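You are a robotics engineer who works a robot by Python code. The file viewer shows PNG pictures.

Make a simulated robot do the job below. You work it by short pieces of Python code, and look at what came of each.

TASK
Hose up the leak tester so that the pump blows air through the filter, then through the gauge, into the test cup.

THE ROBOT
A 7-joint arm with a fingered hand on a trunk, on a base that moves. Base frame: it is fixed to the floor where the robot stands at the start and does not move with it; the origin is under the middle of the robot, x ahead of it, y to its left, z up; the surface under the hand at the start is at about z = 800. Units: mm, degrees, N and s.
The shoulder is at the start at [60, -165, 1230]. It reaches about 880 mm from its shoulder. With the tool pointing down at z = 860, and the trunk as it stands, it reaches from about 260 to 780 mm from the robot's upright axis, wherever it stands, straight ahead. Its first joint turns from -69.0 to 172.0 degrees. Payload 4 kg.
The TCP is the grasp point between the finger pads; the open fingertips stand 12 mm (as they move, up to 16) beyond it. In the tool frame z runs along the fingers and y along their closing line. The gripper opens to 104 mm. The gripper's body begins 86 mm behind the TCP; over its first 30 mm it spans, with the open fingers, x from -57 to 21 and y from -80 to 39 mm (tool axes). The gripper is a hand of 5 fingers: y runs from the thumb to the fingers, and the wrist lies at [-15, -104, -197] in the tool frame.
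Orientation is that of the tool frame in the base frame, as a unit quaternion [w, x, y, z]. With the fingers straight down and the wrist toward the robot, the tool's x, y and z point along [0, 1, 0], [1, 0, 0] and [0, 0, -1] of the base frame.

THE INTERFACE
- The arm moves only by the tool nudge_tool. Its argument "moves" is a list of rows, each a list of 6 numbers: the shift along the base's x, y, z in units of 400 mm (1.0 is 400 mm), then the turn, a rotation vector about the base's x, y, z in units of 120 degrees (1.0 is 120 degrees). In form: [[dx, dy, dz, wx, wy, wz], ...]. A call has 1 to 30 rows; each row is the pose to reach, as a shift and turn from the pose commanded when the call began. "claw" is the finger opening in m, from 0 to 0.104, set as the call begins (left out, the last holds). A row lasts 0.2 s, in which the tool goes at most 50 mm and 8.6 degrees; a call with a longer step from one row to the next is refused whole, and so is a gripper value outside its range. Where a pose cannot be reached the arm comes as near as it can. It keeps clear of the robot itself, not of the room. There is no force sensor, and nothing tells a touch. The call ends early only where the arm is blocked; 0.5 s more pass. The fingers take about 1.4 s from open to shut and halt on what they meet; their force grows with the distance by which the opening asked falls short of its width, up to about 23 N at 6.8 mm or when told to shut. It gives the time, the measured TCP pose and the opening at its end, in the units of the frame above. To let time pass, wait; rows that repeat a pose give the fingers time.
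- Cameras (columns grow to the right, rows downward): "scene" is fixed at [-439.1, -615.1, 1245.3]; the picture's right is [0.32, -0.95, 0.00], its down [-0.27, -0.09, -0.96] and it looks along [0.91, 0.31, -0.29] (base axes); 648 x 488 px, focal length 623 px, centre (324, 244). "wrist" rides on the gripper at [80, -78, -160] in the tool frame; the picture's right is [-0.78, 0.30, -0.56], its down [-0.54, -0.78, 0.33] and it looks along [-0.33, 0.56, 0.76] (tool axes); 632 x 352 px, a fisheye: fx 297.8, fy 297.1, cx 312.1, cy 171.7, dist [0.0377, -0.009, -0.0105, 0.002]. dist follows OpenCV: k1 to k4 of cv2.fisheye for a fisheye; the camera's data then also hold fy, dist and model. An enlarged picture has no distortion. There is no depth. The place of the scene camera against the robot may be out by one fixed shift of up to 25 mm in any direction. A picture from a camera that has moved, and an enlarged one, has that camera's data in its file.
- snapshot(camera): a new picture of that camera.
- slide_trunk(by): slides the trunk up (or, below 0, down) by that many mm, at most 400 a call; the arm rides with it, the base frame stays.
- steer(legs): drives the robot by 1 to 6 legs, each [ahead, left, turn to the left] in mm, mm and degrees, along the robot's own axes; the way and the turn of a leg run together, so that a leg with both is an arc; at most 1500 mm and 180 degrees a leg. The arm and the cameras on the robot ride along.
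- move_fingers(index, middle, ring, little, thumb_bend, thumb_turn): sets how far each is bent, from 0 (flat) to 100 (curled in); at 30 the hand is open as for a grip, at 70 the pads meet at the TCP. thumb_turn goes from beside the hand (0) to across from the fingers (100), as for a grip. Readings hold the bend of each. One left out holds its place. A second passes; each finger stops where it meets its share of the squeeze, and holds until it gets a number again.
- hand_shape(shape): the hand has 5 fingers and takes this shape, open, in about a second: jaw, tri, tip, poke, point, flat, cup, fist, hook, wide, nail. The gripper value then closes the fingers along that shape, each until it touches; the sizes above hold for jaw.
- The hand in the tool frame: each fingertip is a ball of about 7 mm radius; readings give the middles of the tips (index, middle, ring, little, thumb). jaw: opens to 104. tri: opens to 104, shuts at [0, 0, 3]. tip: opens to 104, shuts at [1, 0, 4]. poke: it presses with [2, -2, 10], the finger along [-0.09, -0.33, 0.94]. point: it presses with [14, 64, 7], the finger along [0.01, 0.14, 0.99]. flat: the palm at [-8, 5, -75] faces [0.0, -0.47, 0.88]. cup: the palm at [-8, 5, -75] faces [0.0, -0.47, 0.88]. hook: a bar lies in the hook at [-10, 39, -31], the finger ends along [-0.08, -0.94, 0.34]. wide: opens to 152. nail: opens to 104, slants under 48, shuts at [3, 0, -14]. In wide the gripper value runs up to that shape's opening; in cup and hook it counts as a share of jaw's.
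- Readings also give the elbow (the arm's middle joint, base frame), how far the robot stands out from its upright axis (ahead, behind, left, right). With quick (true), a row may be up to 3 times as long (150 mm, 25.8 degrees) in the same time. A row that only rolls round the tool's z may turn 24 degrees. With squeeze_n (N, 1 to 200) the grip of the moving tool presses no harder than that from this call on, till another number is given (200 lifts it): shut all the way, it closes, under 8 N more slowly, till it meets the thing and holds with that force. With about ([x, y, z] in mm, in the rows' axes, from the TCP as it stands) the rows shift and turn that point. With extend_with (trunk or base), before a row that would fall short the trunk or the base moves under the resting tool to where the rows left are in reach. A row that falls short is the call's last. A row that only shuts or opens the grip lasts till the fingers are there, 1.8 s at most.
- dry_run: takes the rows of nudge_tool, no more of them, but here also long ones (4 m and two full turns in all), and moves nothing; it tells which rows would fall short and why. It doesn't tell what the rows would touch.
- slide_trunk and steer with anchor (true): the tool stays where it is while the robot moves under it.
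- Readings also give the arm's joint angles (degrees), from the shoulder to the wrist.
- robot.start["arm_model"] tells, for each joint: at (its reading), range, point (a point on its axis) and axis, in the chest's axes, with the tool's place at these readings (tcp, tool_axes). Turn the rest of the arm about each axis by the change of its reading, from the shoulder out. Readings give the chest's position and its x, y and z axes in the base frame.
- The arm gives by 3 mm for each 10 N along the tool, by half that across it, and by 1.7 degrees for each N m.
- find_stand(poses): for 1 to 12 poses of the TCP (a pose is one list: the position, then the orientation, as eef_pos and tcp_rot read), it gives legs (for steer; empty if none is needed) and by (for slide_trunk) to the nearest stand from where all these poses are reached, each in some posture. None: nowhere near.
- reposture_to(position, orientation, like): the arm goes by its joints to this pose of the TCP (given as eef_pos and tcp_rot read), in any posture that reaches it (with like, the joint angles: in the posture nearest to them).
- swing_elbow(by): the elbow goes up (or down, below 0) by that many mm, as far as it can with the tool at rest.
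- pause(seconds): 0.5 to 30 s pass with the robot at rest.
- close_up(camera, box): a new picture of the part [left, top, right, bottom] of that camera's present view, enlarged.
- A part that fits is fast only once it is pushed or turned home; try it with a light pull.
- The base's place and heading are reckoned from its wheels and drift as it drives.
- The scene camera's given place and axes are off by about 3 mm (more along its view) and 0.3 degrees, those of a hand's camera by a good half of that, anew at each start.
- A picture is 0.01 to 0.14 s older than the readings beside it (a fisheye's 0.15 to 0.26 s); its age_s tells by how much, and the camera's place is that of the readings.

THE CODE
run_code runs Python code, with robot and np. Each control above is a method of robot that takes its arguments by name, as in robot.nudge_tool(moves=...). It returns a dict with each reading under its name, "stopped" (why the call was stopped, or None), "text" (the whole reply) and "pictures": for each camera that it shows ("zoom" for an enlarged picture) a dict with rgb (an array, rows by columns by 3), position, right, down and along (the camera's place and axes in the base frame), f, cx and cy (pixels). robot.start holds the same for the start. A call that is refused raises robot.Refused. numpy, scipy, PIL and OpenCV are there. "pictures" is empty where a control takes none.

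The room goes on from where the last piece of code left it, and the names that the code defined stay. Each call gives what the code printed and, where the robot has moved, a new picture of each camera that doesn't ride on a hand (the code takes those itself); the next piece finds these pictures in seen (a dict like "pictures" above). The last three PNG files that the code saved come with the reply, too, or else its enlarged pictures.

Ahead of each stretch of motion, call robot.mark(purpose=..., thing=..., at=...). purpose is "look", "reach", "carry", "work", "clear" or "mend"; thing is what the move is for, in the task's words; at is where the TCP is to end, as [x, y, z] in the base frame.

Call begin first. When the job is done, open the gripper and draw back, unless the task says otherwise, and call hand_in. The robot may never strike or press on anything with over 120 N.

Request:
begin()

```text
The code runs in /workdir/runs/start0.
t: 0.0
eef_pos: [482.1, -201.1, 1181.9]
tcp_rot: [-0.002, 0.707, 0.707, 0.0]
finger_gap: 103.6
shape: jaw
bend: [30.0, 30.0, 30.0, 30.0, 30.0, 97.0]
fingertips: [[6.4, 57.8, 2.6], [-11.2, 58.6, 4.2], [-27.9, 59.2, 0.1], [-42.9, 56.8, -19.0], [-0.1, -58.5, 2.3]]
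joint angles: [-15.2, 131.0, 27.8, 122.6, 95.7, -51.5, 58.2]
elbow: [136.5, -415.0, 1448.1]
trunk travel left (down, up): [-725.0, 185.0]
robot x, y, heading: [-1.8, 0.3, -0.1]
stands out: [558.0, 240.0, 240.0, 500.0]
chest position: [2.3, -3.6, 1229.1]
chest axes: [[1.0, 0.0, -0.0016], [0.0, 1.0, 0.003], [0.0016, -0.003, 1.0]]
at 0 s; pictures: scene
```

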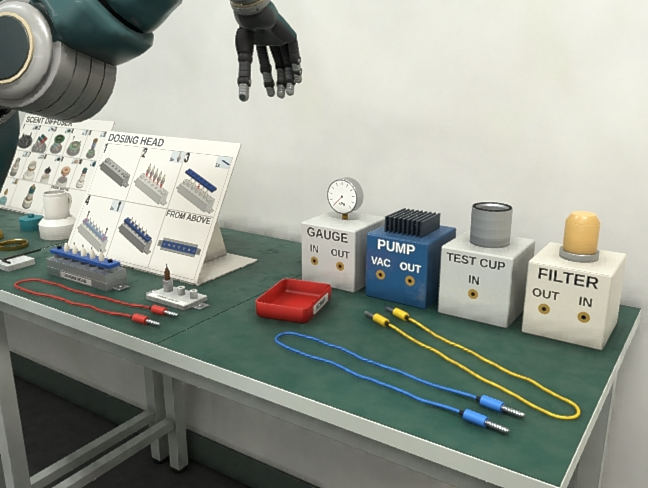

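```python
from PIL import Image
print(robot.start.keys())
print(robot.start['arm_model'])
def save(p,name):
    Image.fromarray(p['rgb']).save(name)
r=robot.snapshot(camera='wrist')
w0=r['pictures']['wrist']
print({k:v for k,v in w0.items() if k!='rgb'})
save(w0,'w0.png')
z1=robot.close_up(camera='scene',box=[280,160,648,380])['pictures']['zoom']
print({k:v for k,v in z1.items() if k!='rgb'}, z1['rgb'].shape)
save(z1,'z1.png')
z2=robot.close_up(camera='scene',box=[0,210,240,370])['pictures']['zoom']
save(z2,'z2.png')
```

```text
dict_keys(['stopped', 'text', 't', 'eef_pos', 'tcp_rot', 'finger_gap', 'shape', 'bend', 'fingertips', 'joint angles', 'elbow', 'trunk travel left (down, up)', 'robot x, y, heading', 'stands out', 'chest position', 'chest axes', 'pictures', 'arm_model'])
{'at': [-15.15, 131.03, 27.8, 122.63, 95.73, -51.48, 58.19], 'range': [[-66.0, 170.0], [-23.0, 147.0], [-147.0, 147.0], [2.0, 144.0], [-164.0, 164.0], [-115.0, 115.0], [-172.0, 172.0]], 'point': [[58.0, -91.4, 0.3], [58.0, -161.4, 0.5], [75.4, -238.1, 65.4], [134.9, -411.1, 218.9], [220.1, -352.5, 205.1], [373.3, -208.0, 150.5], [406.5, -208.2, 106.6]], 'axis': [[0.0, -1.0, 0.003], [-0.9657, 0.0008, 0.2598], [0.1705, -0.7525, 0.6361], [-0.2771, 0.5829, 0.7638], [0.7044, 0.6639, -0.2512], [0.6779, -0.5243, 0.5152], [0.6033, -0.0036, -0.7975]], 'slides': [False, False, False, False, False, False, False], 'tcp': [478.2, -193.9, -46.7], 'tool_axes': [[-0.0004, 1.0, -0.0048], [1.0, 0.0004, 0.0019], [0.0019, -0.0048, -1.0]]}
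{'position': array([ 405. , -121.4, 1341.7]), 'right': array([ 0.2961, -0.7769,  0.5556]), 'down': array([-0.7776, -0.534 , -0.332 ]), 'along': array([ 0.5546, -0.3338, -0.7623]), 'f': 297.8, 'cx': 312.1, 'cy': 171.7, 'fy': 297.1, 'dist': array([ 0.0377, -0.009 , -0.0105,  0.002 ]), 'model': 'fisheye', 'age_s': 0.226}
{'position': array([-439.1, -615.1, 1245.3]), 'right': array([ 0.3202, -0.9473,  0.    ]), 'down': array([-0.2724, -0.0921, -0.9578]), 'along': array([ 0.9073,  0.3067, -0.2875]), 'f': 1096.5, 'cx': 77.5, 'cy': 198.2, 'age_s': 0.067} (488, 648, 3)
at 0 s; pictures: w0.png, z1.png, z2.png
```

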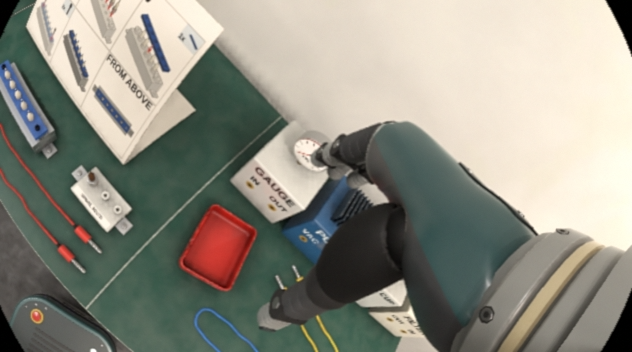

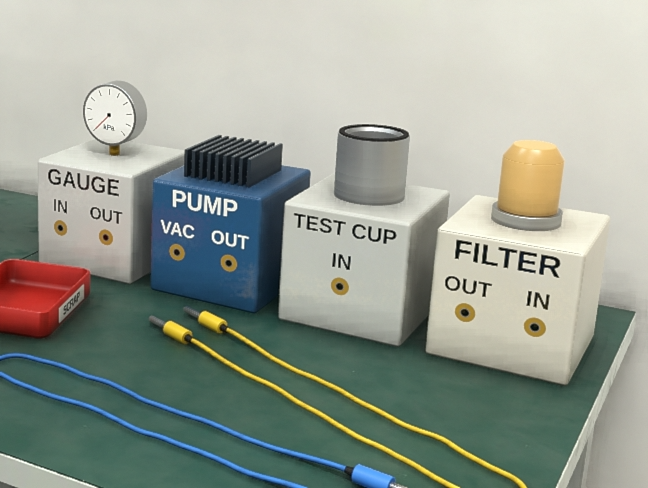

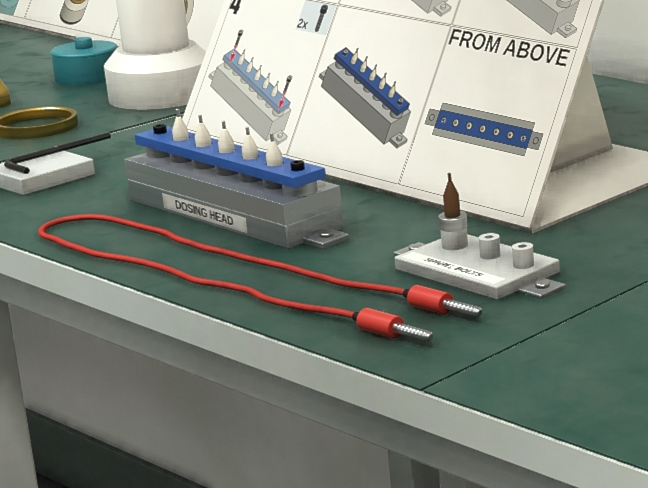

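```python
def zoom(cam,box,name=None):
    z=robot.close_up(camera=cam,box=box)['pictures']['zoom']
    if name: save(z,name)
    return z
z3=zoom('scene',[260,290,648,480],'z3.png')
z4=zoom('scene',[440,370,548,451],'z4.png')
z5=zoom('scene',[340,270,448,351],'z5.png')
```

```text
at 0 s; pictures: z3.png, z4.png, z5.png
```

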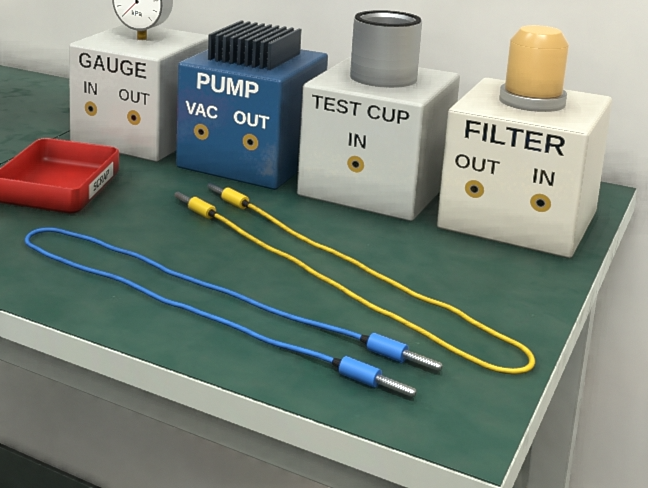

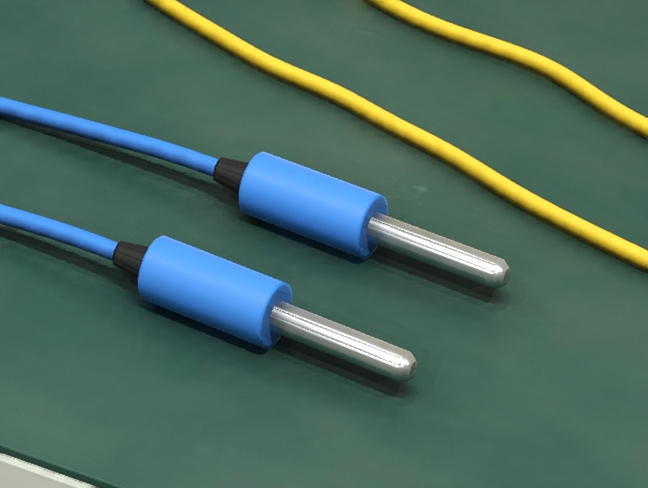

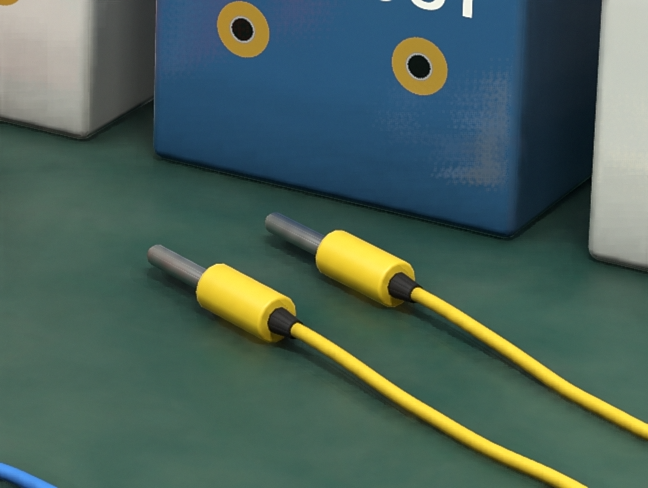

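```python
import cv2
from scipy.spatial.transform import Rotation as Rot
np.set_printoptions(precision=2,suppress=True,linewidth=150)
def ray(p,u,v):
    if p.get('model')=='fisheye':
        K=np.array([[p['f'],0,p['cx']],[0,p['fy'],p['cy']],[0,0,1.]])
        x,y=cv2.fisheye.undistortPoints(np.array([[[u,v]]],float),K,np.array(p['dist'],float).reshape(4,1))[0,0]
    else:
        x=(u-p['cx'])/p['f'];y=(v-p['cy'])/p.get('fy',p['f'])
    d=np.array(p['right'])*x+np.array(p['down'])*y+np.array(p['along'])
    return np.array(p['position'],float),d/np.linalg.norm(d)
def proj(p,X):
    d=np.array(X,float)-p['position']
    c=np.array([d@p['right'],d@p['down'],d@p['along']])
    if p.get('model')=='fisheye':
        r=np.hypot(c[0],c[1]);th=np.arctan2(r,c[2]);k=p['dist']
        td=th*(1+k[0]*th**2+k[1]*th**4+k[2]*th**6+k[3]*th**8)
        return np.array([p['f']*td*c[0]/r+p['cx'],p['fy']*td*c[1]/r+p['cy']])
    return np.array([p['f']*c[0]/c[2]+p['cx'],p.get('fy',p['f'])*c[1]/c[2]+p['cy']])
def onz(p,u,v,z):
    o,d=ray(p,u,v);return o+d*(z-o[2])/d[2]
def tri(*rs):
    A=np.zeros((3,3));b=np.zeros(3)
    for o,d in rs:
        M=np.eye(3)-np.outer(d,d);A+=M;b+=M@o
    X=np.linalg.solve(A,b)
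    return X,[np.linalg.norm(np.cross(X-o,d)) for o,d in rs]
s0=robot.start['pictures']['scene']
wz1=zoom('wrist',[220,140,360,270],'wz1.png')
wz2=zoom('wrist',[180,240,360,350],'wz2.png')
wz3=zoom('wrist',[0,140,160,300],'wz3.png')
for z in (wz1,wz2,wz3): print({k:v for k,v in z.items() if k!='rgb'},z['rgb'].shape)
```

```text
{'position': array([ 405. , -121.4, 1341.7]), 'right': array([ 0.3 , -0.78,  0.56]), 'down': array([-0.78, -0.53, -0.33]), 'along': array([ 0.55, -0.33, -0.76]), 'f': 1271.0, 'cx': 418.9, 'cy': 162.0, 'age_s': 0.226} (632, 632, 3)
{'position': array([ 405. , -121.4, 1341.7]), 'right': array([ 0.3 , -0.78,  0.56]), 'down': array([-0.78, -0.53, -0.33]), 'along': array([ 0.55, -0.33, -0.76]), 'f': 879.2, 'cx': 471.6, 'cy': -106.6, 'age_s': 0.226} (632, 632, 3)
{'position': array([ 405. , -121.4, 1341.7]), 'right': array([ 0.3 , -0.78,  0.56]), 'down': array([-0.78, -0.53, -0.33]), 'along': array([ 0.55, -0.33, -0.76]), 'f': 477.4, 'cx': 897.6, 'cy': 171.5, 'age_s': 0.226} (632, 632, 3)
at 0 s; pictures: wz1.png, wz2.png, wz3.png
```

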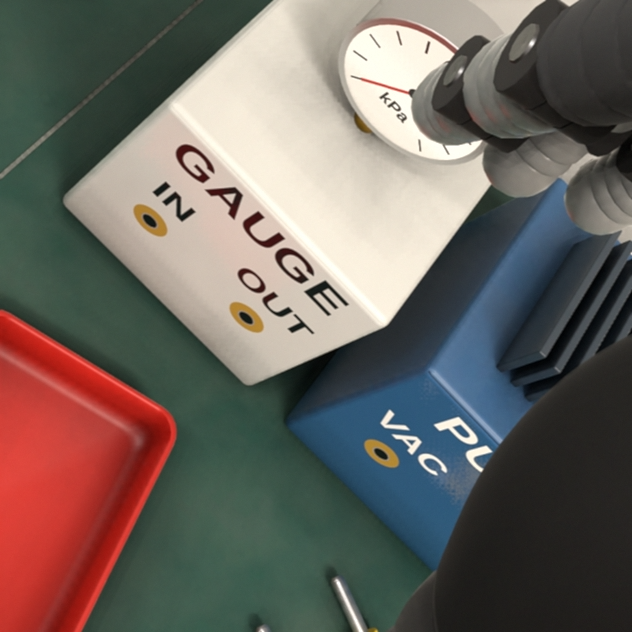

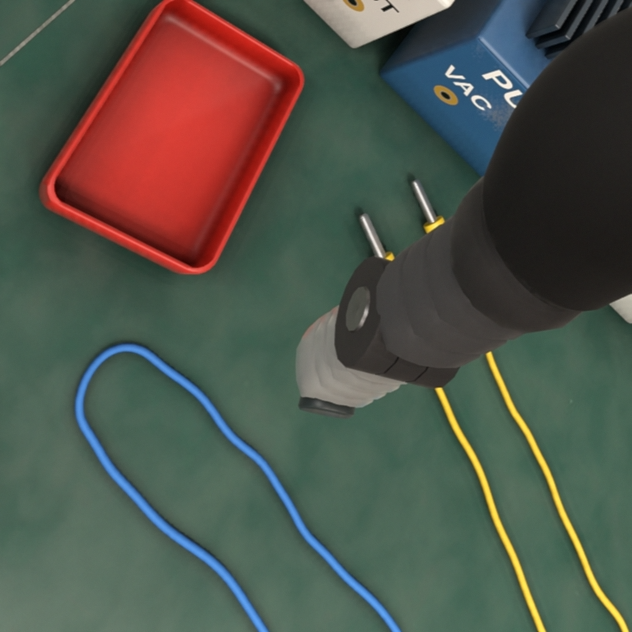

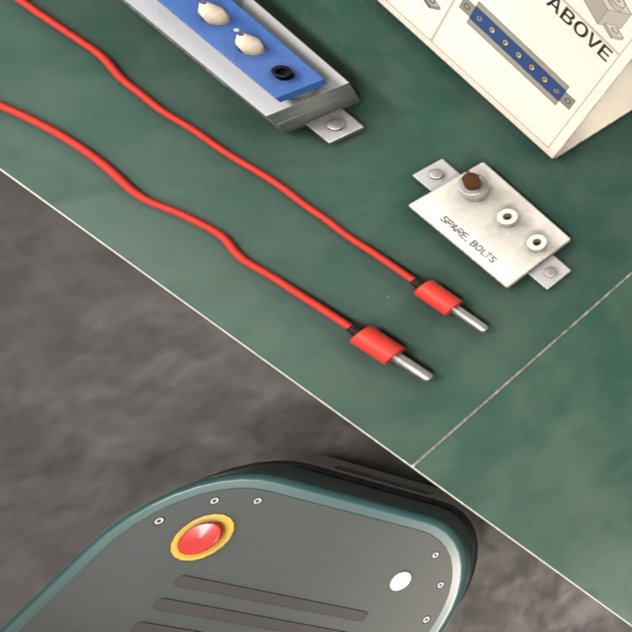

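```python
def cz(cam,u,v,half,name=None):
    if cam=='scene':
        hw=half;hh=half*488/648
    else:
        hw=hh=half
    return zoom(cam,[u-hw,v-hh,u+hw,v+hh],name)
def rings(p,minA=80):
    im=p['rgb'];hsv=cv2.cvtColor(im,cv2.COLOR_RGB2HSV)
    m=((hsv[...,0]>12)&(hsv[...,0]<32)&(hsv[...,1]>95)&(hsv[...,2]>80)).astype(np.uint8)
    m=cv2.morphologyEx(m,cv2.MORPH_OPEN,np.ones((2,2),np.uint8),anchor=(0,0)) if False else m
    cs,h=cv2.findContours(m,cv2.RETR_CCOMP,cv2.CHAIN_APPROX_NONE)
    out=[]
    for i,c in enumerate(cs):
        if h[0][i][3]==-1 and h[0][i][2]!=-1 and cv2.contourArea(c)>minA and len(c)>10:
            e=cv2.fitEllipse(c)
            A=np.pi*e[1][0]*e[1][1]/4
            if abs(A/cv2.contourArea(c)-1)<0.08:
                out.append(e)
    return out
sp={'gIN':(315,260.5),'gOUT':(340,266),'pVAC':(380,275),'pOUT':(410,281),'cIN':(473,294),'fOUT':(544,309),'fIN':(584,317)}
SR={}
for k,(u,v) in sp.items():
    z=cz('scene',u,v,54)
    es=rings(z)
    c=np.array([324,244]); e=min(es,key=lambda e:np.hypot(*(np.array(e[0])-c)))
    SR[k]=ray(z,*e[0]); print(k,np.array(e[0]),np.array(e[1]),e[2],z['f'],SR[k][1])
print([ (np.array(e[0]),np.array(e[1])) for e in rings(wz1)])
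for k,uv in (('gIN',(150,220)),('gOUT',(246,317)),('pVAC',(381,454))):
    e=min(rings(wz1),key=lambda e:np.hypot(*(np.array(e[0])-uv)))
    print(k,tri(SR[k],ray(wz1,*e[0])))
```

```text
gIN [320.2  245.62] [41.71 53.36] 154.18190002441406 3733.0 [ 0.89  0.32 -0.31]
gOUT [324.5  245.02] [44.38 55.11] 150.67913818359375 3733.0 [ 0.91  0.28 -0.32]
pVAC [326.81 241.79] [47.17 57.03] 147.83172607421875 3733.0 [ 0.92  0.22 -0.33]
pOUT [323.16 242.74] [49.88 59.13] 141.64439392089844 3733.0 [ 0.93  0.17 -0.34]
cIN [323.69 244.08] [55.08 63.7 ] 134.65748596191406 3733.0 [ 0.93  0.07 -0.35]
fOUT [324.16 243.43] [60.57 70.91] 118.92188262939453 3733.0 [ 0.93 -0.04 -0.36]
fIN [321.87 245.27] [63.02 75.82] 112.37101745605469 3733.0 [ 0.93 -0.09 -0.37]
[(array([381.15, 453.  ]), array([17.27, 38.02])), (array([246.14, 316.88]), array([18.84, 40.07])), (array([149.93, 219.93]), array([19.52, 40.72]))]
gIN (array([ 649.66, -226.  ,  863.52]), [np.float64(1.2188143632183912), np.float64(1.2188143632183859)])
gOUT (array([ 634.75, -282.85,  863.03]), [np.float64(1.7077384210925939), np.float64(1.7077384210927544)])
pVAC (array([ 612.67, -366.64,  862.37]), [np.float64(2.3840262944171124), np.float64(2.3840262944172004)])
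at 0 s; pictures: 015_zoom.png, 016_zoom.png, 017_zoom.png
```

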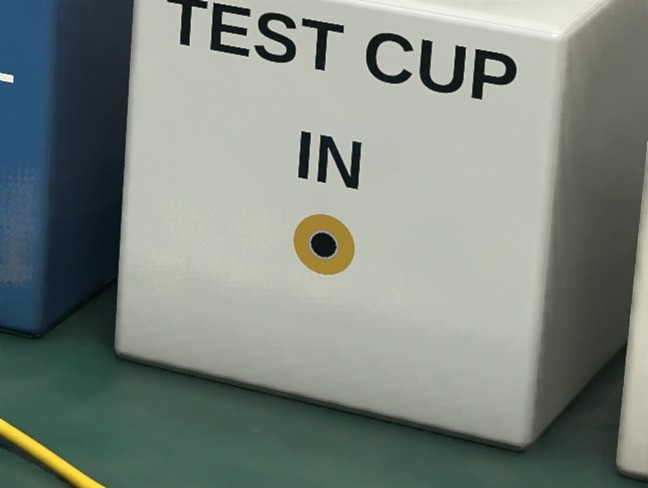

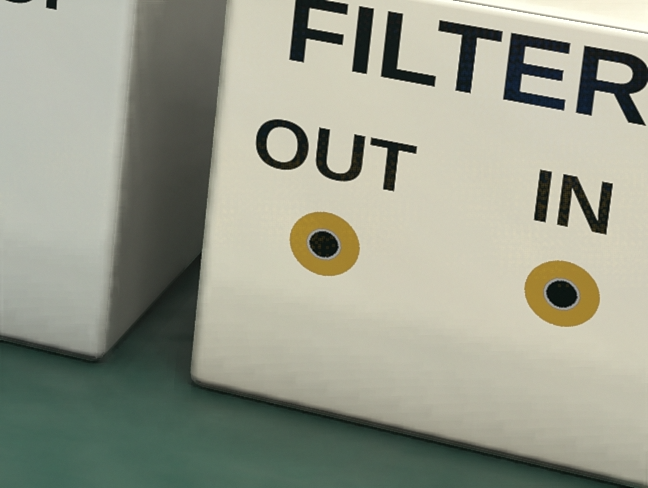

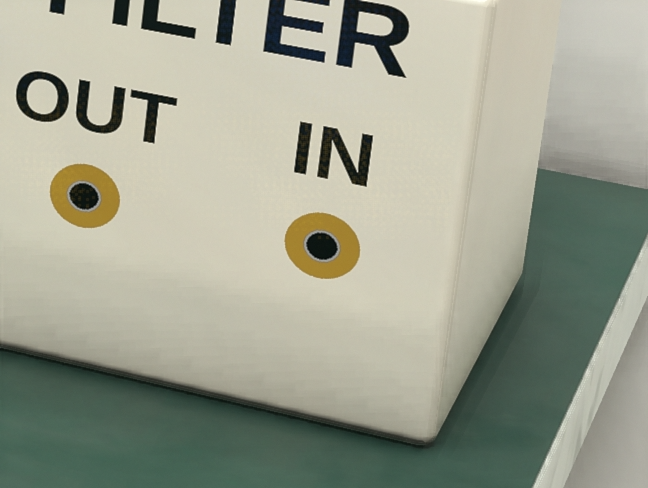

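```python
def Rq(q): return Rot.from_quat([q[1],q[2],q[3],q[0]])
def qR(R):
    q=R.as_quat();return [q[3],q[0],q[1],q[2]]
st=robot.start
R0=Rq(st['tcp_rot']);P0=np.array(st['eef_pos'])
zh=cz('scene',270,75,54)
im=zh['rgb'].copy()
for t in st['fingertips']:
    X=P0+R0.apply(t);uv=proj(zh,X);print(X,uv)
    cv2.circle(im,tuple(int(round(a)) for a in uv),int(7*zh['f']/1000),(255,0,0),1)
Image.fromarray(im).save('zh.png')
zr=cz('scene',150,310,54,'zr.png')
zg=cz('scene',330,265,60,'zg.png')
```

```text
[ 539.89 -194.69 1179.15] [342.28 385.22]
[ 540.69 -212.29 1177.5 ] [402.25 392.47]
[ 541.3  -229.   1181.55] [459.17 378.51]
[ 538.95 -244.05 1200.62] [506.63 308.16]
[ 423.59 -201.19 1179.77] [181.9  411.51]
at 0 s; pictures: zh.png, zr.png, zg.png
```

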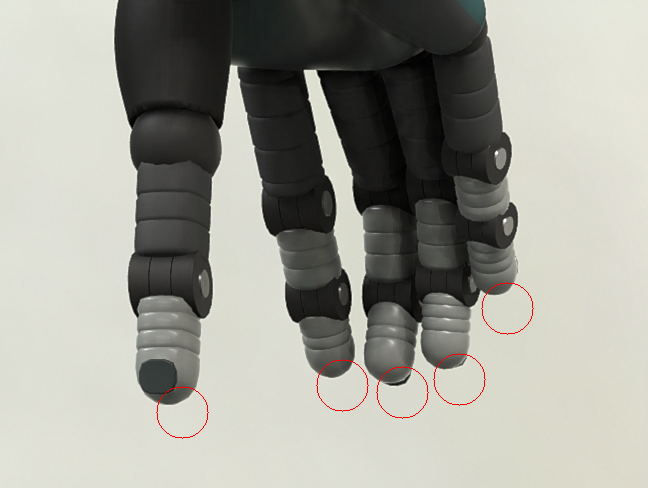

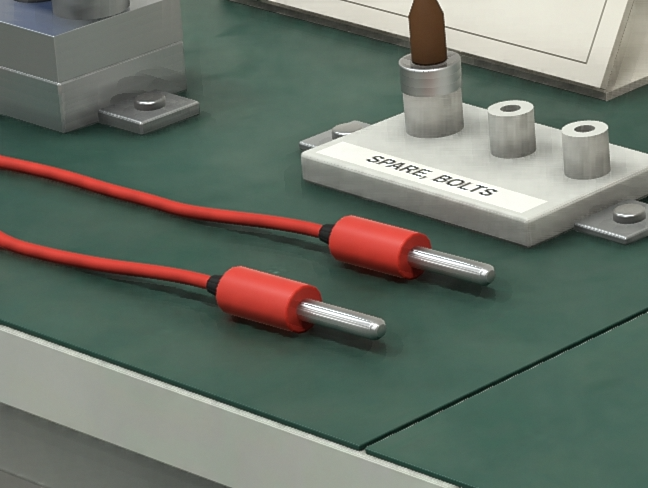

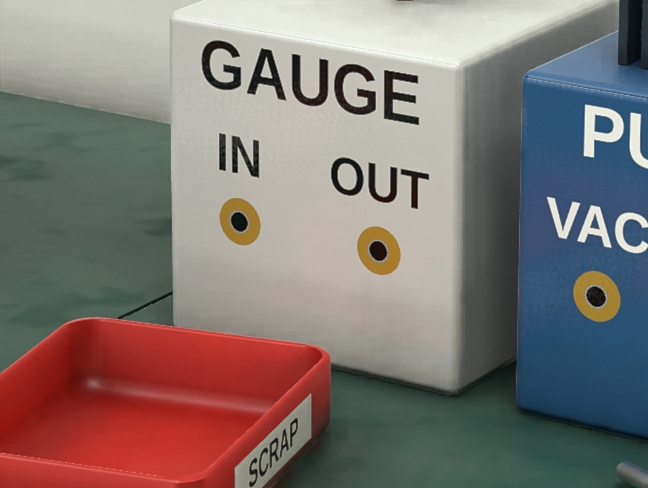

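```python
from scipy.optimize import least_squares
corr=[]
for k,uv in (('gIN',(150,220)),('gOUT',(246,317)),('pVAC',(381,454))):
    e=min(rings(wz1),key=lambda e:np.hypot(*(np.array(e[0])-uv)))
    corr.append((k,SR[k],ray(wz1,*e[0])))
corr+= [('redA tip',ray(zr,383,328),ray(wz3,431,377)),('redB tip',ray(zr,492,274),ray(wz3,487,329)),
 ('bolt1',ray(zr,511,107),ray(wz3,507.5,215.5)),('bolt2',ray(zr,586,128),ray(wz3,537,241)),
 ('seam',ray(zr,362,447),ray(wz3,414,465)),('screw',ray(zr,149,97),ray(wz3,335,124)),
 ('ytip1',ray(z5,152,253),ray(wz2,363,213)),('ytip2',ray(z5,269,221),ray(wz2,414,179)),
 ('gbot',ray(zg,456,394),ray(wz1,249,384)),('pbot',ray(z5,155,156),ray(wz1,287,421))]
ftip=[(329,351),(389,358),(445,343),(492,270),(167,376)]
def scorr(r,x):
    return (r[0]+x[:3],Rot.from_rotvec(np.radians(x[3:6])).apply(r[1]))
def res(x):
    o=[]
    for k,a,b in corr:
        a=scorr(a,x);n=np.cross(a[1],b[1]);n/=np.linalg.norm(n);o.append((a[0]-b[0])@n/1.0)
    for t,uv in zip(st['fingertips'],ftip):
        a=scorr(ray(zh,*uv),x);X=P0+R0.apply(t);o+=list(np.cross(X-a[0],a[1])/2.0)
    o+=list(x[:3]/14)+list(x[3:]/0.2)
    return o
sol=least_squares(res,np.zeros(6));SX=sol.x;print(SX,np.array(res(SX)))
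for k,a,b in corr: print(k,tri(scorr(a,SX),b)[0])
```

```text
[-4.03 -2.76 -7.93  0.13  0.15 -0.12] [-0.1  -0.33 -0.66 -0.68 -0.11  0.06 -0.38 -0.14  1.01  0.05 -0.27 -0.15  0.85 -0.08  0.21  0.26 -0.08  0.22  0.24 -0.03  0.13  0.34  0.07 -0.14
  0.34 -0.16  0.38  0.42 -0.29 -0.2  -0.57  0.65  0.74 -0.59]
gIN [ 655.43 -227.71  850.77]
gOUT [ 639.69 -285.52  850.68]
pVAC [ 616.48 -370.48  850.63]
redA tip [379.55 -49.57 807.81]
redB tip [422.19 -58.87 807.92]
bolt1 [504.9  -16.97 824.72]
bolt2 [496.64 -47.87 824.45]
seam [325.93 -77.24 800.21]
screw [513.85 123.76 808.29]
ytip1 [ 537.1  -363.84  807.55]
ytip2 [ 571.65 -390.54  807.35]
gbot [ 633.85 -316.5   801.94]
pbot [ 627.13 -341.28  801.53]
at 0 s; pictures: none, as the robot has not moved
```

```python
def sc(p):
    q=dict(p);R=Rot.from_rotvec(np.radians(SX[3:6]))
    q['position']=np.array(p['position'])+SX[:3]
    for k in('right','down','along'): q[k]=R.apply(p[k])
    return q
PORT={}
for k,r in SR.items():
    o,d=scorr(r,SX);PORT[k]=o+d*(850.5-o[2])/d[2];print(k,PORT[k])
def projN(p,X):
    d=X-p['position'];c=np.stack([d@p['right'],d@p['down'],d@p['along']],-1)
    if p.get('model')=='fisheye':
        r=np.hypot(c[...,0],c[...,1]);th=np.arctan2(r,c[...,2]);k=p['dist']
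        td=th*(1+k[0]*th**2+k[1]*th**4+k[2]*th**6+k[3]*th**8)
        return np.stack([p['f']*td*c[...,0]/r+p['cx'],p['fy']*td*c[...,1]/r+p['cy']],-1)
    return np.stack([p['f']*c[...,0]/c[...,2]+p['cx'],p['f']*c[...,1]/c[...,2]+p['cy']],-1)
def topview(name,z=802,xr=(100,850),yr=(-900,450),s=0.9,boxes=None):
    H=int((xr[1]-xr[0])*s);W=int((yr[1]-yr[0])*s)
    xs=xr[1]-np.arange(H)/s;ys=yr[1]-np.arange(W)/s
    X=np.stack(list(np.meshgrid(xs,ys,indexing='ij'))+[np.full((H,W),z)],-1)
    out=np.zeros((H,W,3),np.uint8)
    for b in boxes or [[0,200,230,373],[210,200,440,373],[418,230,648,403],[210,315,440,488],[418,315,648,488]]:
        p=sc(zoom('scene',b));uv=projN(p,X).astype(np.float32)
        im=cv2.remap(p['rgb'],uv[...,0],uv[...,1],cv2.INTER_LINEAR)
        m=(uv[...,0]>0)&(uv[...,0]<647)&(uv[...,1]>0)&(uv[...,1]<487)
        out[m]=im[m]
    for x in range(xr[0],xr[1],100):
        r=int((xr[1]-x)*s);cv2.line(out,(0,r),(W,r),(255,255,255),1) if False else None
        cv2.putText(out,str(x),(2,r),0,0.4,(255,0,255),1)
        for y in range(yr[0],yr[1],100):
            c=int((yr[1]-y)*s);cv2.drawMarker(out,(c,r),(255,0,255),cv2.MARKER_CROSS,6,1)
            if x==xr[0]+100*((xr[1]-xr[0]-1)//100): cv2.putText(out,str(y),(c-15,12),0,0.4,(255,0,255),1)
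    Image.fromarray(out).save(name);return out
tv=topview('top.png')
```

```text
gIN [ 656.27 -227.47  850.5 ]
gOUT [ 640.48 -285.43  850.5 ]
pVAC [ 617.45 -370.53  850.5 ]
pOUT [ 601.73 -428.42  850.5 ]
cIN [ 570.75 -542.39  850.5 ]
fOUT [ 539.87 -656.34  850.5 ]
fIN [ 524.21 -714.15  850.5 ]
at 0 s; pictures: top.png
```

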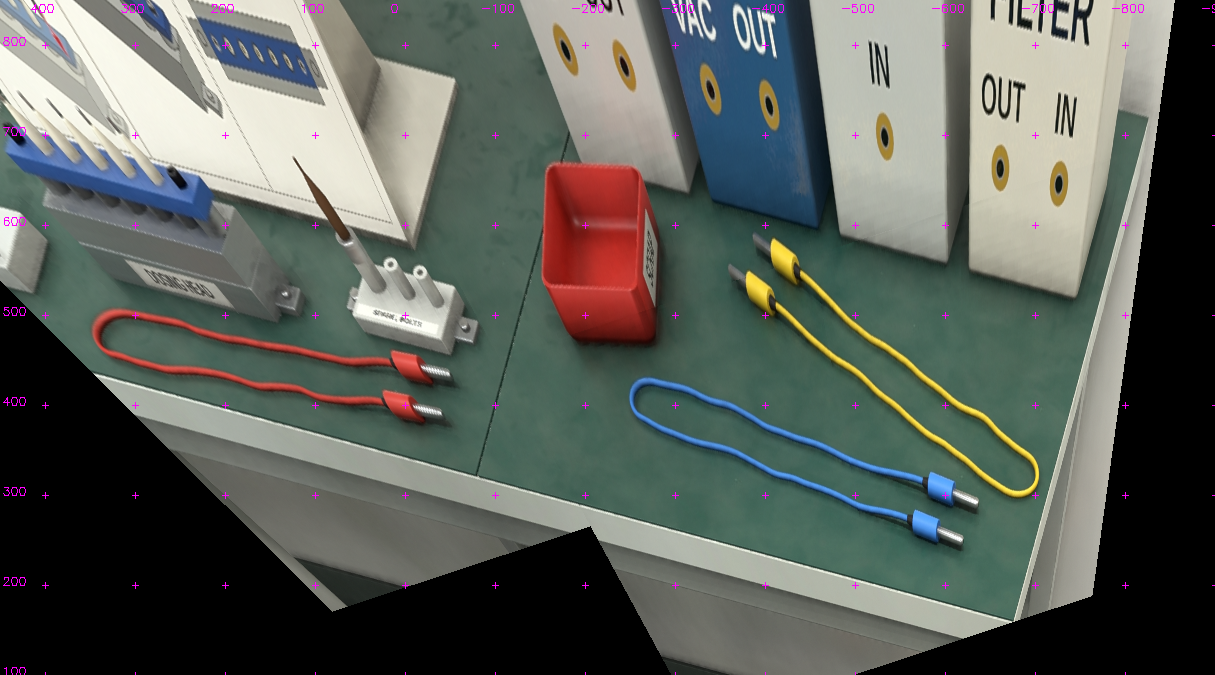

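```python
AM=st['arm_model'];Q0=np.array(AM['at']);AX=np.array(AM['axis']);AX/=np.linalg.norm(AX,axis=1)[:,None];PT=np.array(AM['point']);RNG=np.array(AM['range'])
T0=np.array(AM['tcp']);A0=np.array(AM['tool_axes']).T
U_,_,V_=np.linalg.svd(A0);A0=U_@V_
def rod(a,t):
    K=np.array([[0,-a[2],a[1]],[a[2],0,-a[0]],[-a[1],a[0],0]]);return np.eye(3)+np.sin(t)*K+(1-np.cos(t))*K@K
def fk(q,full=False):
    R=np.eye(3);t=np.zeros(3);pts=[];axs=[]
    for i in range(7):
        pts.append(R@PT[i]+t);axs.append(R@AX[i])
        Ri=rod(AX[i],np.radians(q[i]-Q0[i]))
        t=R@(PT[i]-Ri@PT[i])+t;R=R@Ri
    if full: return R@T0+t,R@A0,np.array(pts),np.array(axs)
    return R@T0+t,R@A0
print(np.array(st['chest position'])+np.array(st['chest axes']).T@fk(Q0)[0],st['eef_pos'])
d=PORT['fIN']-PORT['gIN'];Vv=-d/np.linalg.norm(d);Uu=np.array([Vv[1],-Vv[0],0]);Zz=np.array([0,0,1.])
HN=np.degrees(np.arctan2(Uu[1],Uu[0]));print(Uu,Vv,HN)
def tf(X): return np.array([X@Uu,X@Vv,X[2]])
def ft(u,v,z): return u*Uu+v*Vv+z*Zz
for k in PORT: print(k,tf(PORT[k]))
def onu(p,u,v,U):
    o,d=ray(p,u,v);return o+d*(U-o@Uu)/(d@Uu)
z1c=sc(z1)
UF=tf(PORT['cIN'])[0]
for n,uv in dict(gTL=(39,158),gTR=(133,174),pTL=(153,180),pTR=(259,198),cTL=(282,204),cTR=(411,222),cBR=(401,345),fTL=(438,229),fTR=(584,254),fBR=(567,384)).items(): print(n,tf(onu(z1c,*uv,UF)))
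for n,uv in dict(gaugeTop=(113,81),gaugeL=(82,112),gaugeR=(147,112),fins=(232,139),cupTop=(374,131),cupL=(338,131),cupR=(410,131),filtTop=(533,143),filtL=(500,170),filtR=(564,170)).items(): print(n,tf(onu(z1c,*uv,UF+55)))
for n,uv in dict(a=(175,-3),b=(305,72),c=(200,274),d=(40,197)).items(): print('tray',n,tf(onz(wz2,*uv,828)))
print('tray rim',tri(ray(sc(zg),329,352),ray(wz2,303,75)))
z4c=sc(z4)
for n,uv in dict(tip=(414,367),front=(281,316),rear=(150,268),relief=(117,255),top=(230,259),bot=(208,323)).items(): print(n,onz(z4c,*uv,808))
```

```text
[ 480.43 -197.36 1181.05] [482.1, -201.1, 1181.9]
[ 0.97 -0.26  0.  ] [ 0.26  0.97 -0.  ] -15.181697104995347
gIN [692.94 -47.66 850.5 ]
gOUT [ 692.87 -107.73  850.5 ]
pVAC [ 692.93 -195.9   850.5 ]
pOUT [ 692.93 -255.88  850.5 ]
cIN [ 692.88 -374.    850.5 ]
fOUT [ 692.91 -492.05  850.5 ]
fIN [ 692.94 -551.95  850.5 ]
gTL [692.88 -19.28 927.17]
gTR [ 692.88 -141.25  927.21]
pTL [ 692.88 -165.6   924.41]
pTR [ 692.88 -285.87  924.66]
cTL [ 692.88 -310.32  922.59]
cTR [ 692.88 -436.42  926.67]
cBR [ 692.88 -437.35  804.84]
fTL [ 692.88 -461.07  924.45]
fTR [ 692.88 -583.03  924.55]
fBR [ 692.88 -583.83  804.4 ]
gaugeTop [ 747.88  -81.44 1011.61]
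gaugeL [747.88 -40.4  971.89]
gaugeR [ 747.88 -125.24  981.97]
fins [ 747.88 -227.93  965.44]
cupTop [ 747.88 -377.52  993.26]
cupL [ 747.88 -341.68  988.65]
cupR [ 747.88 -412.04  997.71]
filtTop [ 747.88 -522.04 1000.92]
filtL [ 747.88 -496.7   972.21]
filtR [ 747.88 -550.31  980.24]
tray a [623.01 -29.21 828.  ]
tray b [ 645.67 -118.56  828.  ]
tray c [ 521.43 -144.81  828.  ]
tray d [499.35 -53.63 828.  ]
tray rim (array([ 589.46, -283.04,  829.62]), [np.float64(0.4579084246214677), np.float64(0.45790842462134207)])
tip [ 240.2  -620.08  808.  ]
front [ 250.39 -593.53  808.  ]
rear [ 260.04 -566.23  808.  ]
relief [ 262.89 -559.12  808.  ]
top [ 268.75 -581.71  808.  ]
bot [ 243.15 -579.68  808.  ]
at 0 s; pictures: none, as the robot has not moved
```

```python
def hv(h): return np.array([np.cos(np.radians(h)),np.sin(np.radians(h)),0])
def RA(h,th,roll=0):
    f=hv(h);c,s=np.cos(np.radians(th)),np.sin(np.radians(th))
    x=f*c+Zz*s;z=f*s-Zz*c;y=np.cross(z,x)
    return Rot.from_rotvec(f*np.radians(roll))*Rot.from_matrix(np.array([x,y,z]).T)
def cmask(im,col):
    h=cv2.cvtColor(cv2.GaussianBlur(im,(3,3),0),cv2.COLOR_RGB2HSV).astype(int)
    if col=='blue': m=(h[...,0]>98)&(h[...,0]<118)&(h[...,1]>110)&(h[...,2]>70)
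    if col=='yellow': m=(h[...,0]>18)&(h[...,0]<36)&(h[...,1]>120)&(h[...,2]>80)
    if col=='red': m=((h[...,0]<10)|(h[...,0]>170))&(h[...,1]>110)&(h[...,2]>60)
    return m.astype(np.uint8)
def basis(a):
    e1=np.cross(a,[0.1,0.2,1.]);e1/=np.linalg.norm(e1);return e1,np.cross(a,e1)
def cylpts(c,a,prof,n=48):
    e1,e2=basis(a);t=np.linspace(0,2*np.pi,n,endpoint=False)
    ring=np.outer(np.cos(t),e1)+np.outer(np.sin(t),e2)
    return np.concatenate([c+a*s+ring*r for s,r in prof])
def support(P,n=48):
    t=np.linspace(0,2*np.pi,n,endpoint=False);D=np.stack([np.cos(t),np.sin(t)]);return (P@D).max(0)
def bodyprof(r,L,e=0.8): return [(-L/2,r-e),(-L/2+e,r),(L/2-e,r),(L/2,r-e)]
def bodymask(p,col,c):
    m=cmask(p['rgb'],col);n,lab,stt,cen=cv2.connectedComponentsWithStats(m)
    uv=proj(p,c);ids=[i for i in range(1,n) if stt[i,4]>300]
    i=min(ids,key=lambda i:np.hypot(*(cen[i]-uv)))
    ys,xs=np.nonzero(lab==i);return np.stack([xs,ys],1).astype(float)
def fitflat(p,col,c,h,free=True,r=8,L=30,z=808):
    P=bodymask(p,col,c);S=support(P)+0.5
    def f(x):
        rr,LL=(x[3],x[4]) if free else (r,L)
        return support(projN(p,cylpts(np.array([x[0],x[1],z]),hv(x[2]),bodyprof(rr,LL))))-S
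    s=least_squares(f,[c[0],c[1],h]+([r,L] if free else []),diff_step=1e-4,loss='soft_l1')
    return s.x,np.std(s.fun)
G={'yA':(z5,'yellow',(246,302),52),'yB':(z5,'yellow',(364,268),52),'bA':(z4,'blue',(214,291),-108),'bB':(z4,'blue',(313,205),-108),'rA':(zr,'red',(268,299),-103),'rB':(zr,'red',(379,246),-103)}
PL={}
for k,(p,col,uv,h) in G.items():
    p=sc(p);x,e=fitflat(p,col,onz(p,*uv,808),h);print(k,x,e);PL[k]=(np.array([x[0],x[1],808]),x[2])
for k,p,uv in (('yA',z5,(153,254)),('yB',z5,(270,222)),('bA',z4,(411,366)),('bB',z4,(505,272)),('rA',zr,(382,328)),('rB',zr,(491,274))):
    t=onz(sc(p),*uv,808);d=t-PL[k][0];print(k,t,np.linalg.norm(d),np.degrees(np.arctan2(d[1],d[0])))
```

```text
yA [ 510.67 -397.89   53.73    6.9    28.21] 1.1242766869452088
yB [ 545.3  -424.85   53.3     6.99   28.3 ] 1.020983812977715
bA [ 256.03 -579.57 -111.39    6.95   28.62] 0.942186106749718
bB [ 296.77 -596.35 -111.34    6.88   28.67] 0.7620489070032345
rA [387.02  -7.22 -99.95   6.85  28.58] 1.0414556727615174
rB [429.97 -16.08 -99.31   6.78  28.46] 1.1071675909226866
yA [ 535.41 -364.56  808.  ] 41.51263393491996 53.41525767284305
yB [ 569.66 -391.41  808.  ] 41.37581409887572 53.93502973529268
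bA [ 240.37 -619.5   808.  ] 42.88644216926852 -111.41153427082462
bB [ 281.62 -636.33  808.  ] 42.76213988368579 -110.75541844323841
rA [379.17 -49.91 808.  ] 43.402643862957085 -100.4212175426441
rB [421.96 -58.75 808.  ] 43.413583449664266 -100.63220597415474
at 0 s; pictures: none, as the robot has not moved
```

```python
def ik(P,R,q0,ch,it=60,w=None):
    # ch=(pos, Rmatrix)
    Pl=ch[1].T@(P-ch[0]);Rl=ch[1].T@R.as_matrix();q=np.array(q0,float)
    for _ in range(it):
        p,r,pts,axs=fk(q,True)
        e=np.r_[(Pl-p)/300,Rot.from_matrix(Rl@r.T).as_rotvec()]
        if np.linalg.norm(e)<1e-4: break
        J=np.vstack([np.cross(axs,p-pts).T/300,axs.T])
        dq=np.degrees(J.T@np.linalg.solve(J@J.T+1e-3*np.eye(6),e))
        m=np.abs(dq).max()
        if m>20: dq*=20/m
        q=np.clip(q+dq,RNG[:,0],RNG[:,1])
    return q,np.linalg.norm(e)
def margin(q): return np.minimum(q-RNG[:,0],RNG[:,1]-q)
CH0=(np.array(st['chest position']),np.array(st['chest axes']).T)
rng=np.random.default_rng(0)
def allik(P,R,ch,n=60):
    out=[]
    for i in range(n):
        q,e=ik(P,R,rng.uniform(RNG[:,0],RNG[:,1]),ch)
        if e<1e-3: out.append(q)
    return out
def show(name,P,R,ch,n=60,k=3):
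    s=allik(P,R,ch,n);s.sort(key=lambda q:-margin(q).min())
    print(name,len(s))
    for q in s[:k]:
        el=ch[0]+ch[1]@fk(q,True)[2][3];print('   ',np.round(q),round(margin(q).min()),np.round(el))
TH=28
for k,(c,h) in PL.items(): show(k,c,RA(h,TH),CH0)
for k in PORT:
    if k!='pVAC': show(k,PORT[k]-15*Uu,RA(HN,TH),CH0)
```

```text
yA 31
    [ 48.  79. -88.  96.  15. -21. 120.] 48 [ 123. -495. 1174.]
    [ -0.  70. -27.  96.  34. -27.  85.] 48 [  78. -482. 1107.]
    [ -3.  25.  22.  96.  36. -58.  26.] 48 [  65. -317.  925.]
yB 37
    [ 42.  75. -76.  86.  35. -18.  97.] 58 [ 135. -489. 1153.]
    [  4.  62. -19.  86.  47. -32.  62.] 58 [  91. -462. 1065.]
    [  7.  66. -27.  86.  47. -29.  67.] 58 [  97. -471. 1084.]
bA 27
    [ 61.   5. 101.  75.  70.  75. -43.] 28 [ 354. -213. 1063.]
    [ 59.   4.  98.  75.  73.  78. -44.] 27 [ 347. -211. 1052.]
    [ 50.   4.  87.  75. -95. -87. 134.] 27 [ 320. -209. 1013.]
bB 26
    [ 69.  11. 110.  63.  54.  73. -33.] 34 [ 366. -250. 1104.]
    [ 67.  11. 107.  63.  59.  75. -34.] 34 [ 361. -246. 1092.]
    [  75.   68. -120.   63.  -87.   92.   26.] 23 [ 196. -474. 1182.]
rA 18
    [  80.    2. -123.   68.  -57.   90.   78.] 24 [ 393. -159. 1156.]
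    [  80.    2. -123.   68.  124.  -90. -102.] 24 [ 393. -158. 1158.]
    [  75.    4. -115.   68.  -64.   95.   81.] 20 [ 387. -172. 1133.]
rB 7
    [  82.   -4. -132.   56.  -48.   91.   67.] 15 [ 394. -129. 1170.]
    [ 66.   4. -96.  56. -82. 109.  75.] 6 [ 370. -169. 1087.]
    [ 63.   4. -91.  56. -86. 111.  76.] 4 [ 364. -170. 1075.]
gIN 31
    [  85.   24. -120.   73. -122.   87.   -4.] 27 [ 376. -287. 1189.]
    [  77.   27. -107.   73. -132.   93.   -8.] 22 [ 363. -301. 1155.]
    [ 32.  -2.  -9.  73. -42. -96. 116.] 19 [ 258. -148.  952.]
gOUT 30
    [  81.   35. -113.   79. -131.   88.   -8.] 27 [ 346. -343. 1174.]
    [  80.   35. -112.   79. -131.   88.   -8.] 27 [ 345. -343. 1173.]
    [  77.   36. -107.   79. -135.   91.  -10.] 24 [ 339. -348. 1158.]
pOUT 28
    [  83.   53. -118.   84. -135.   77.  -14.] 29 [ 278. -425. 1194.]
    [ 23.  14.   6.  84. -29. -87. 101.] 28 [ 207. -249.  933.]
    [ 23.  17.   3.  84. -26. -89. 104.] 26 [ 203. -267.  937.]
cIN 33
    [ 38.  62. -52.  80.  24. -77. 138.] 34 [ 176. -458. 1100.]
    [ 28.   8.  34.  80. -36. -70.  78.] 31 [ 231. -225.  941.]
    [ 51.  65. -72.  80.  30. -74. 145.] 27 [ 188. -466. 1133.]
fOUT 32
    [ 21.  60. -21.  68.  19. -66. 118.] 49 [ 142. -455. 1070.]
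    [ 18.  54.  -9.  68.  12. -68. 111.] 47 [ 143. -437. 1041.]
    [ 27.  24.  36.  68. -23. -65.  76.] 47 [ 216. -312.  964.]
fIN 25
    [ 20.  51.   2.  57.   9. -61.  99.] 54 [ 153. -429. 1036.]
    [ 20.  49.   4.  57.   7. -61.  97.] 54 [ 156. -424. 1030.]
    [ 23.  40.  20.  57.  -5. -61.  86.] 54 [ 179. -390. 1002.]
at 0 s; pictures: none, as the robot has not moved
```

```python
robot.mark(purpose='reach',thing='yellow hose plug',at=[545,-425,810])
r=robot.hand_shape(shape='tip');print(r['text'])
cur=r
zh=cz('scene',268,55,70,'zh.png')
w1=robot.snapshot(camera='wrist')['pictures']['wrist'];save(w1,'w1.png')
```

```text
t: 0.9
eef_pos: [481.7, -200.8, 1182.4]
tcp_rot: [-0.002, 0.707, 0.707, 0.0]
finger_gap: 103.4
shape: tip
bend: [31.0, 90.0, 92.0, 92.0, 30.0, 97.0]
fingertips: [[0.2, 57.7, 2.9], [-8.9, -2.7, -43.3], [-24.4, -7.3, -50.1], [-35.8, -8.8, -54.9], [-0.1, -58.5, 2.3]]
joint angles: [-15.1, 131.0, 27.9, 122.6, 95.9, -51.6, 58.2]
elbow: [136.5, -415.0, 1448.1]
trunk travel left (down, up): [-725.0, 185.0]
robot x, y, heading: [-1.8, 0.3, -0.1]
stands out: [549.0, 240.0, 240.0, 500.0]
chest position: [2.2, -3.6, 1229.1]
chest axes: [[1.0, 0.0, -0.0016], [0.0, 1.0, 0.003], [0.0016, -0.003, 1.0]]
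at 1 s; pictures: scene, zh.png, w1.png
```

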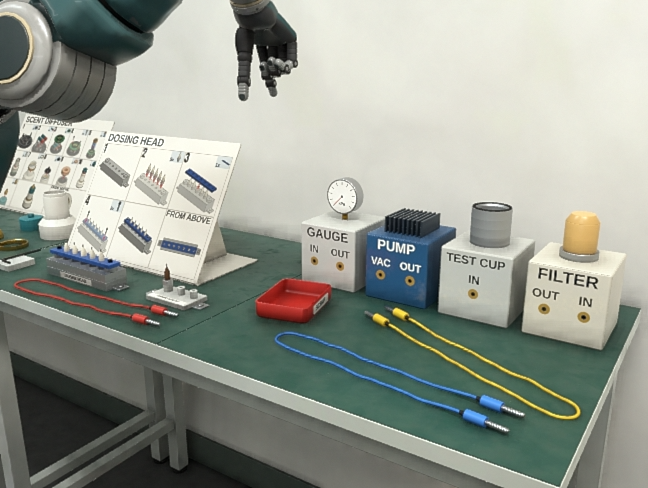

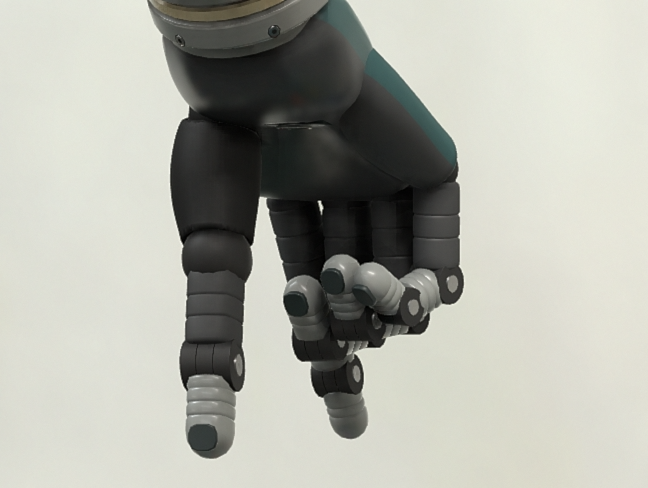

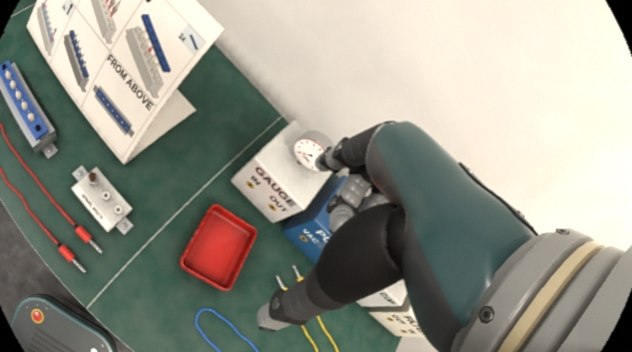

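```python
from scipy.interpolate import make_interp_spline
from scipy.spatial.transform import Slerp
CMD=[np.array(st['eef_pos'],float),Rq(st['tcp_rot'])]
def pose(r=None):
    r=r or cur;return np.array(r['eef_pos'],float),Rq(r['tcp_rot'])
def path(wps,start=None,step=36,astep=6.5,blend=25,ease=True,nmin=2):
    P0_,R0_=start or CMD
    Ps=[np.array(P0_)]+[np.array(w[0],float) for w in wps];Rs=[R0_]+[w[1] for w in wps]
    cost=[max(np.linalg.norm(Ps[i+1]-Ps[i])/step,np.degrees((Rs[i+1]*Rs[i].inv()).magnitude())/astep,1e-3) for i in range(len(wps))]
    S=np.r_[0,np.cumsum(cost)];tot=S[-1]
    sl=Slerp(S,Rot.concatenate(Rs));Ps=np.array(Ps)
    ramp=min(2.0,tot/2) if ease else 0
    n=max(nmin,int(np.ceil(tot+ramp)))
    T=tot+ramp
    def sfun(t):
        if ramp==0: return t
        if t<ramp: return t*t/(2*ramp)
        if t>T-ramp: return tot-(T-t)**2/(2*ramp)
        return t-ramp/2
    out=[]
    for k in range(1,n+1):
        s=min(max(sfun(T*k/n),0),tot)
        w=min(blend/step,s,tot-s)
        ss=np.clip(np.linspace(s-w,s+w,9),0,tot)
        P=np.array([np.interp(ss,S,Ps[:,j]).mean() for j in range(3)])
        out.append((P,sl(ss).mean() if w>1e-6 else sl([s])[0]))
    out[-1]=(Ps[-1],Rs[-1])
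    return out
def rows(ps,start=None):
    P0_,R0_=start or CMD
    return [[float(a) for a in np.r_[(P-P0_)/400,np.degrees((R*R0_.inv()).as_rotvec())/120]] for P,R in ps]
def brief(r):
    P,R=pose(r)
    print('t',r['t'],'stopped',r['stopped'],'| uvz',tf(P),'err',tf(P-CMD[0]),'rot err',np.degrees((R*CMD[1].inv()).as_rotvec()),'gap',r['finger_gap'])
    print('  q',r['joint angles'],'elbow',tf(np.array(r['elbow'])),'tips',r['fingertips'][0],r['fingertips'][4],'trunk',r['trunk travel left (down, up)'],'base',r['robot x, y, heading'])
def run(ps,**kw):
    global cur
    while ps:
        part,ps=ps[:30],ps[30:]
        cur=robot.nudge_tool(moves=rows(part),**kw)
        CMD[0],CMD[1]=part[-1][0].copy(),part[-1][1]
        if cur['stopped']:
            print(cur['text']);break
    brief(cur);return cur
def go(wps,claw=None,squeeze_n=None,**kw):
    k={}
    if claw is not None:k['claw']=claw
    if squeeze_n is not None:k['squeeze_n']=squeeze_n
    return run(path(wps,**kw),**k)
TH=35
c,h=PL['yA'];Ry=RA(53.5,TH)
wps=[(c+[0,0,150],Ry),(c+[0,0,50],Ry),(c+[0,0,5],Ry),(ft(590,-200,880),RA(20,TH)),(ft(600,-48,860),RA(HN,TH)),(ft(678,-48,853),RA(HN,TH))]
ps=path(wps,step=60,astep=10);print(len(ps))
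d=robot.dry_run(moves=rows(ps));print(d)
```

```text
18
{'stopped': None, 'text': 'every row is in reach\nfingertips at the last pose, as now bent (base frame): [[627.0, -279.0, 850.0], [611.0, -211.0, 883.0], [595.0, -203.0, 879.0], [584.0, -198.0, 878.0], [657.0, -166.0, 851.0]]', 'every row is in reach': '', 'fingertips at the last pose, as now bent (base frame)': [[627.0, -279.0, 850.0], [611.0, -211.0, 883.0], [595.0, -203.0, 879.0], [584.0, -198.0, 878.0], [657.0, -166.0, 851.0]], 'pictures': {}}
at 1 s; pictures: scene
```

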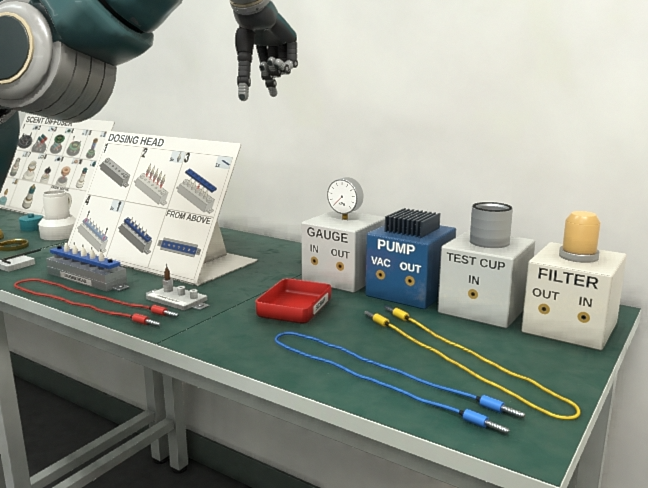

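```python
c,h=PL['yA'];c=c.copy();c[2]=807
robot.mark(purpose='reach',thing='yellow hose, first plug',at=[float(a) for a in c])
go([(c+[0,0,130]-25*hv(53.5),Ry)],claw=0.028)
w=robot.snapshot(camera='wrist')['pictures']['wrist'];save(w,'w.png')
print({k:v for k,v in w.items() if k!='rgb'});print(cur['text'])
```

```text
t 4.3 stopped None | uvz [ 587.61 -271.9   937.6 ] err [-0.34  1.66  0.6 ] rot err [-0.25  0.36  0.05] gap 29.2
  q [13.9, 96.8, -44.5, 107.9, 41.2, -15.6, 103.3] elbow [ 199.25 -467.75 1258.  ] tips [0.0, 21.2, 4.1] [-0.5, -22.3, 2.6] trunk [-725.0, 185.0] base [-1.8, 0.3, -0.1]
{'position': array([ 418.6, -391.7, 1115. ]), 'right': array([-0.33, -0.94,  0.01]), 'down': array([-0.77,  0.26, -0.58]), 'along': array([ 0.54, -0.2 , -0.82]), 'f': 297.8, 'cx': 312.1, 'cy': 171.7, 'fy': 297.1, 'dist': array([ 0.04, -0.01, -0.01,  0.  ]), 'model': 'fisheye', 'age_s': 0.232}
t: 4.3
eef_pos: [495.9, -416.3, 937.6]
tcp_rot: [-0.135, 0.853, 0.43, 0.265]
finger_gap: 29.2
shape: tip
bend: [59.0, 93.0, 95.0, 96.0, 59.0, 100.0]
fingertips: [[0.0, 21.2, 4.1], [-9.1, -4.1, -47.2], [-25.3, -7.7, -55.0], [-36.5, -8.7, -61.7], [-0.5, -22.3, 2.6]]
joint angles: [13.9, 96.8, -44.5, 107.9, 41.2, -15.6, 103.3]
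elbow: [69.8, -503.6, 1258.0]
joints allow a turn about the tool's z of: [140.0, -360.0]
trunk travel left (down, up): [-725.0, 185.0]
robot x, y, heading: [-1.8, 0.3, -0.1]
stands out: [530.0, 240.0, 240.0, 571.0]
chest position: [1.6, -4.2, 1229.7]
chest axes: [[1.0, 0.0, -0.0012], [0.0, 1.0, 0.0041], [0.0012, -0.0041, 1.0]]
at 4 s; pictures: scene, w.png
```

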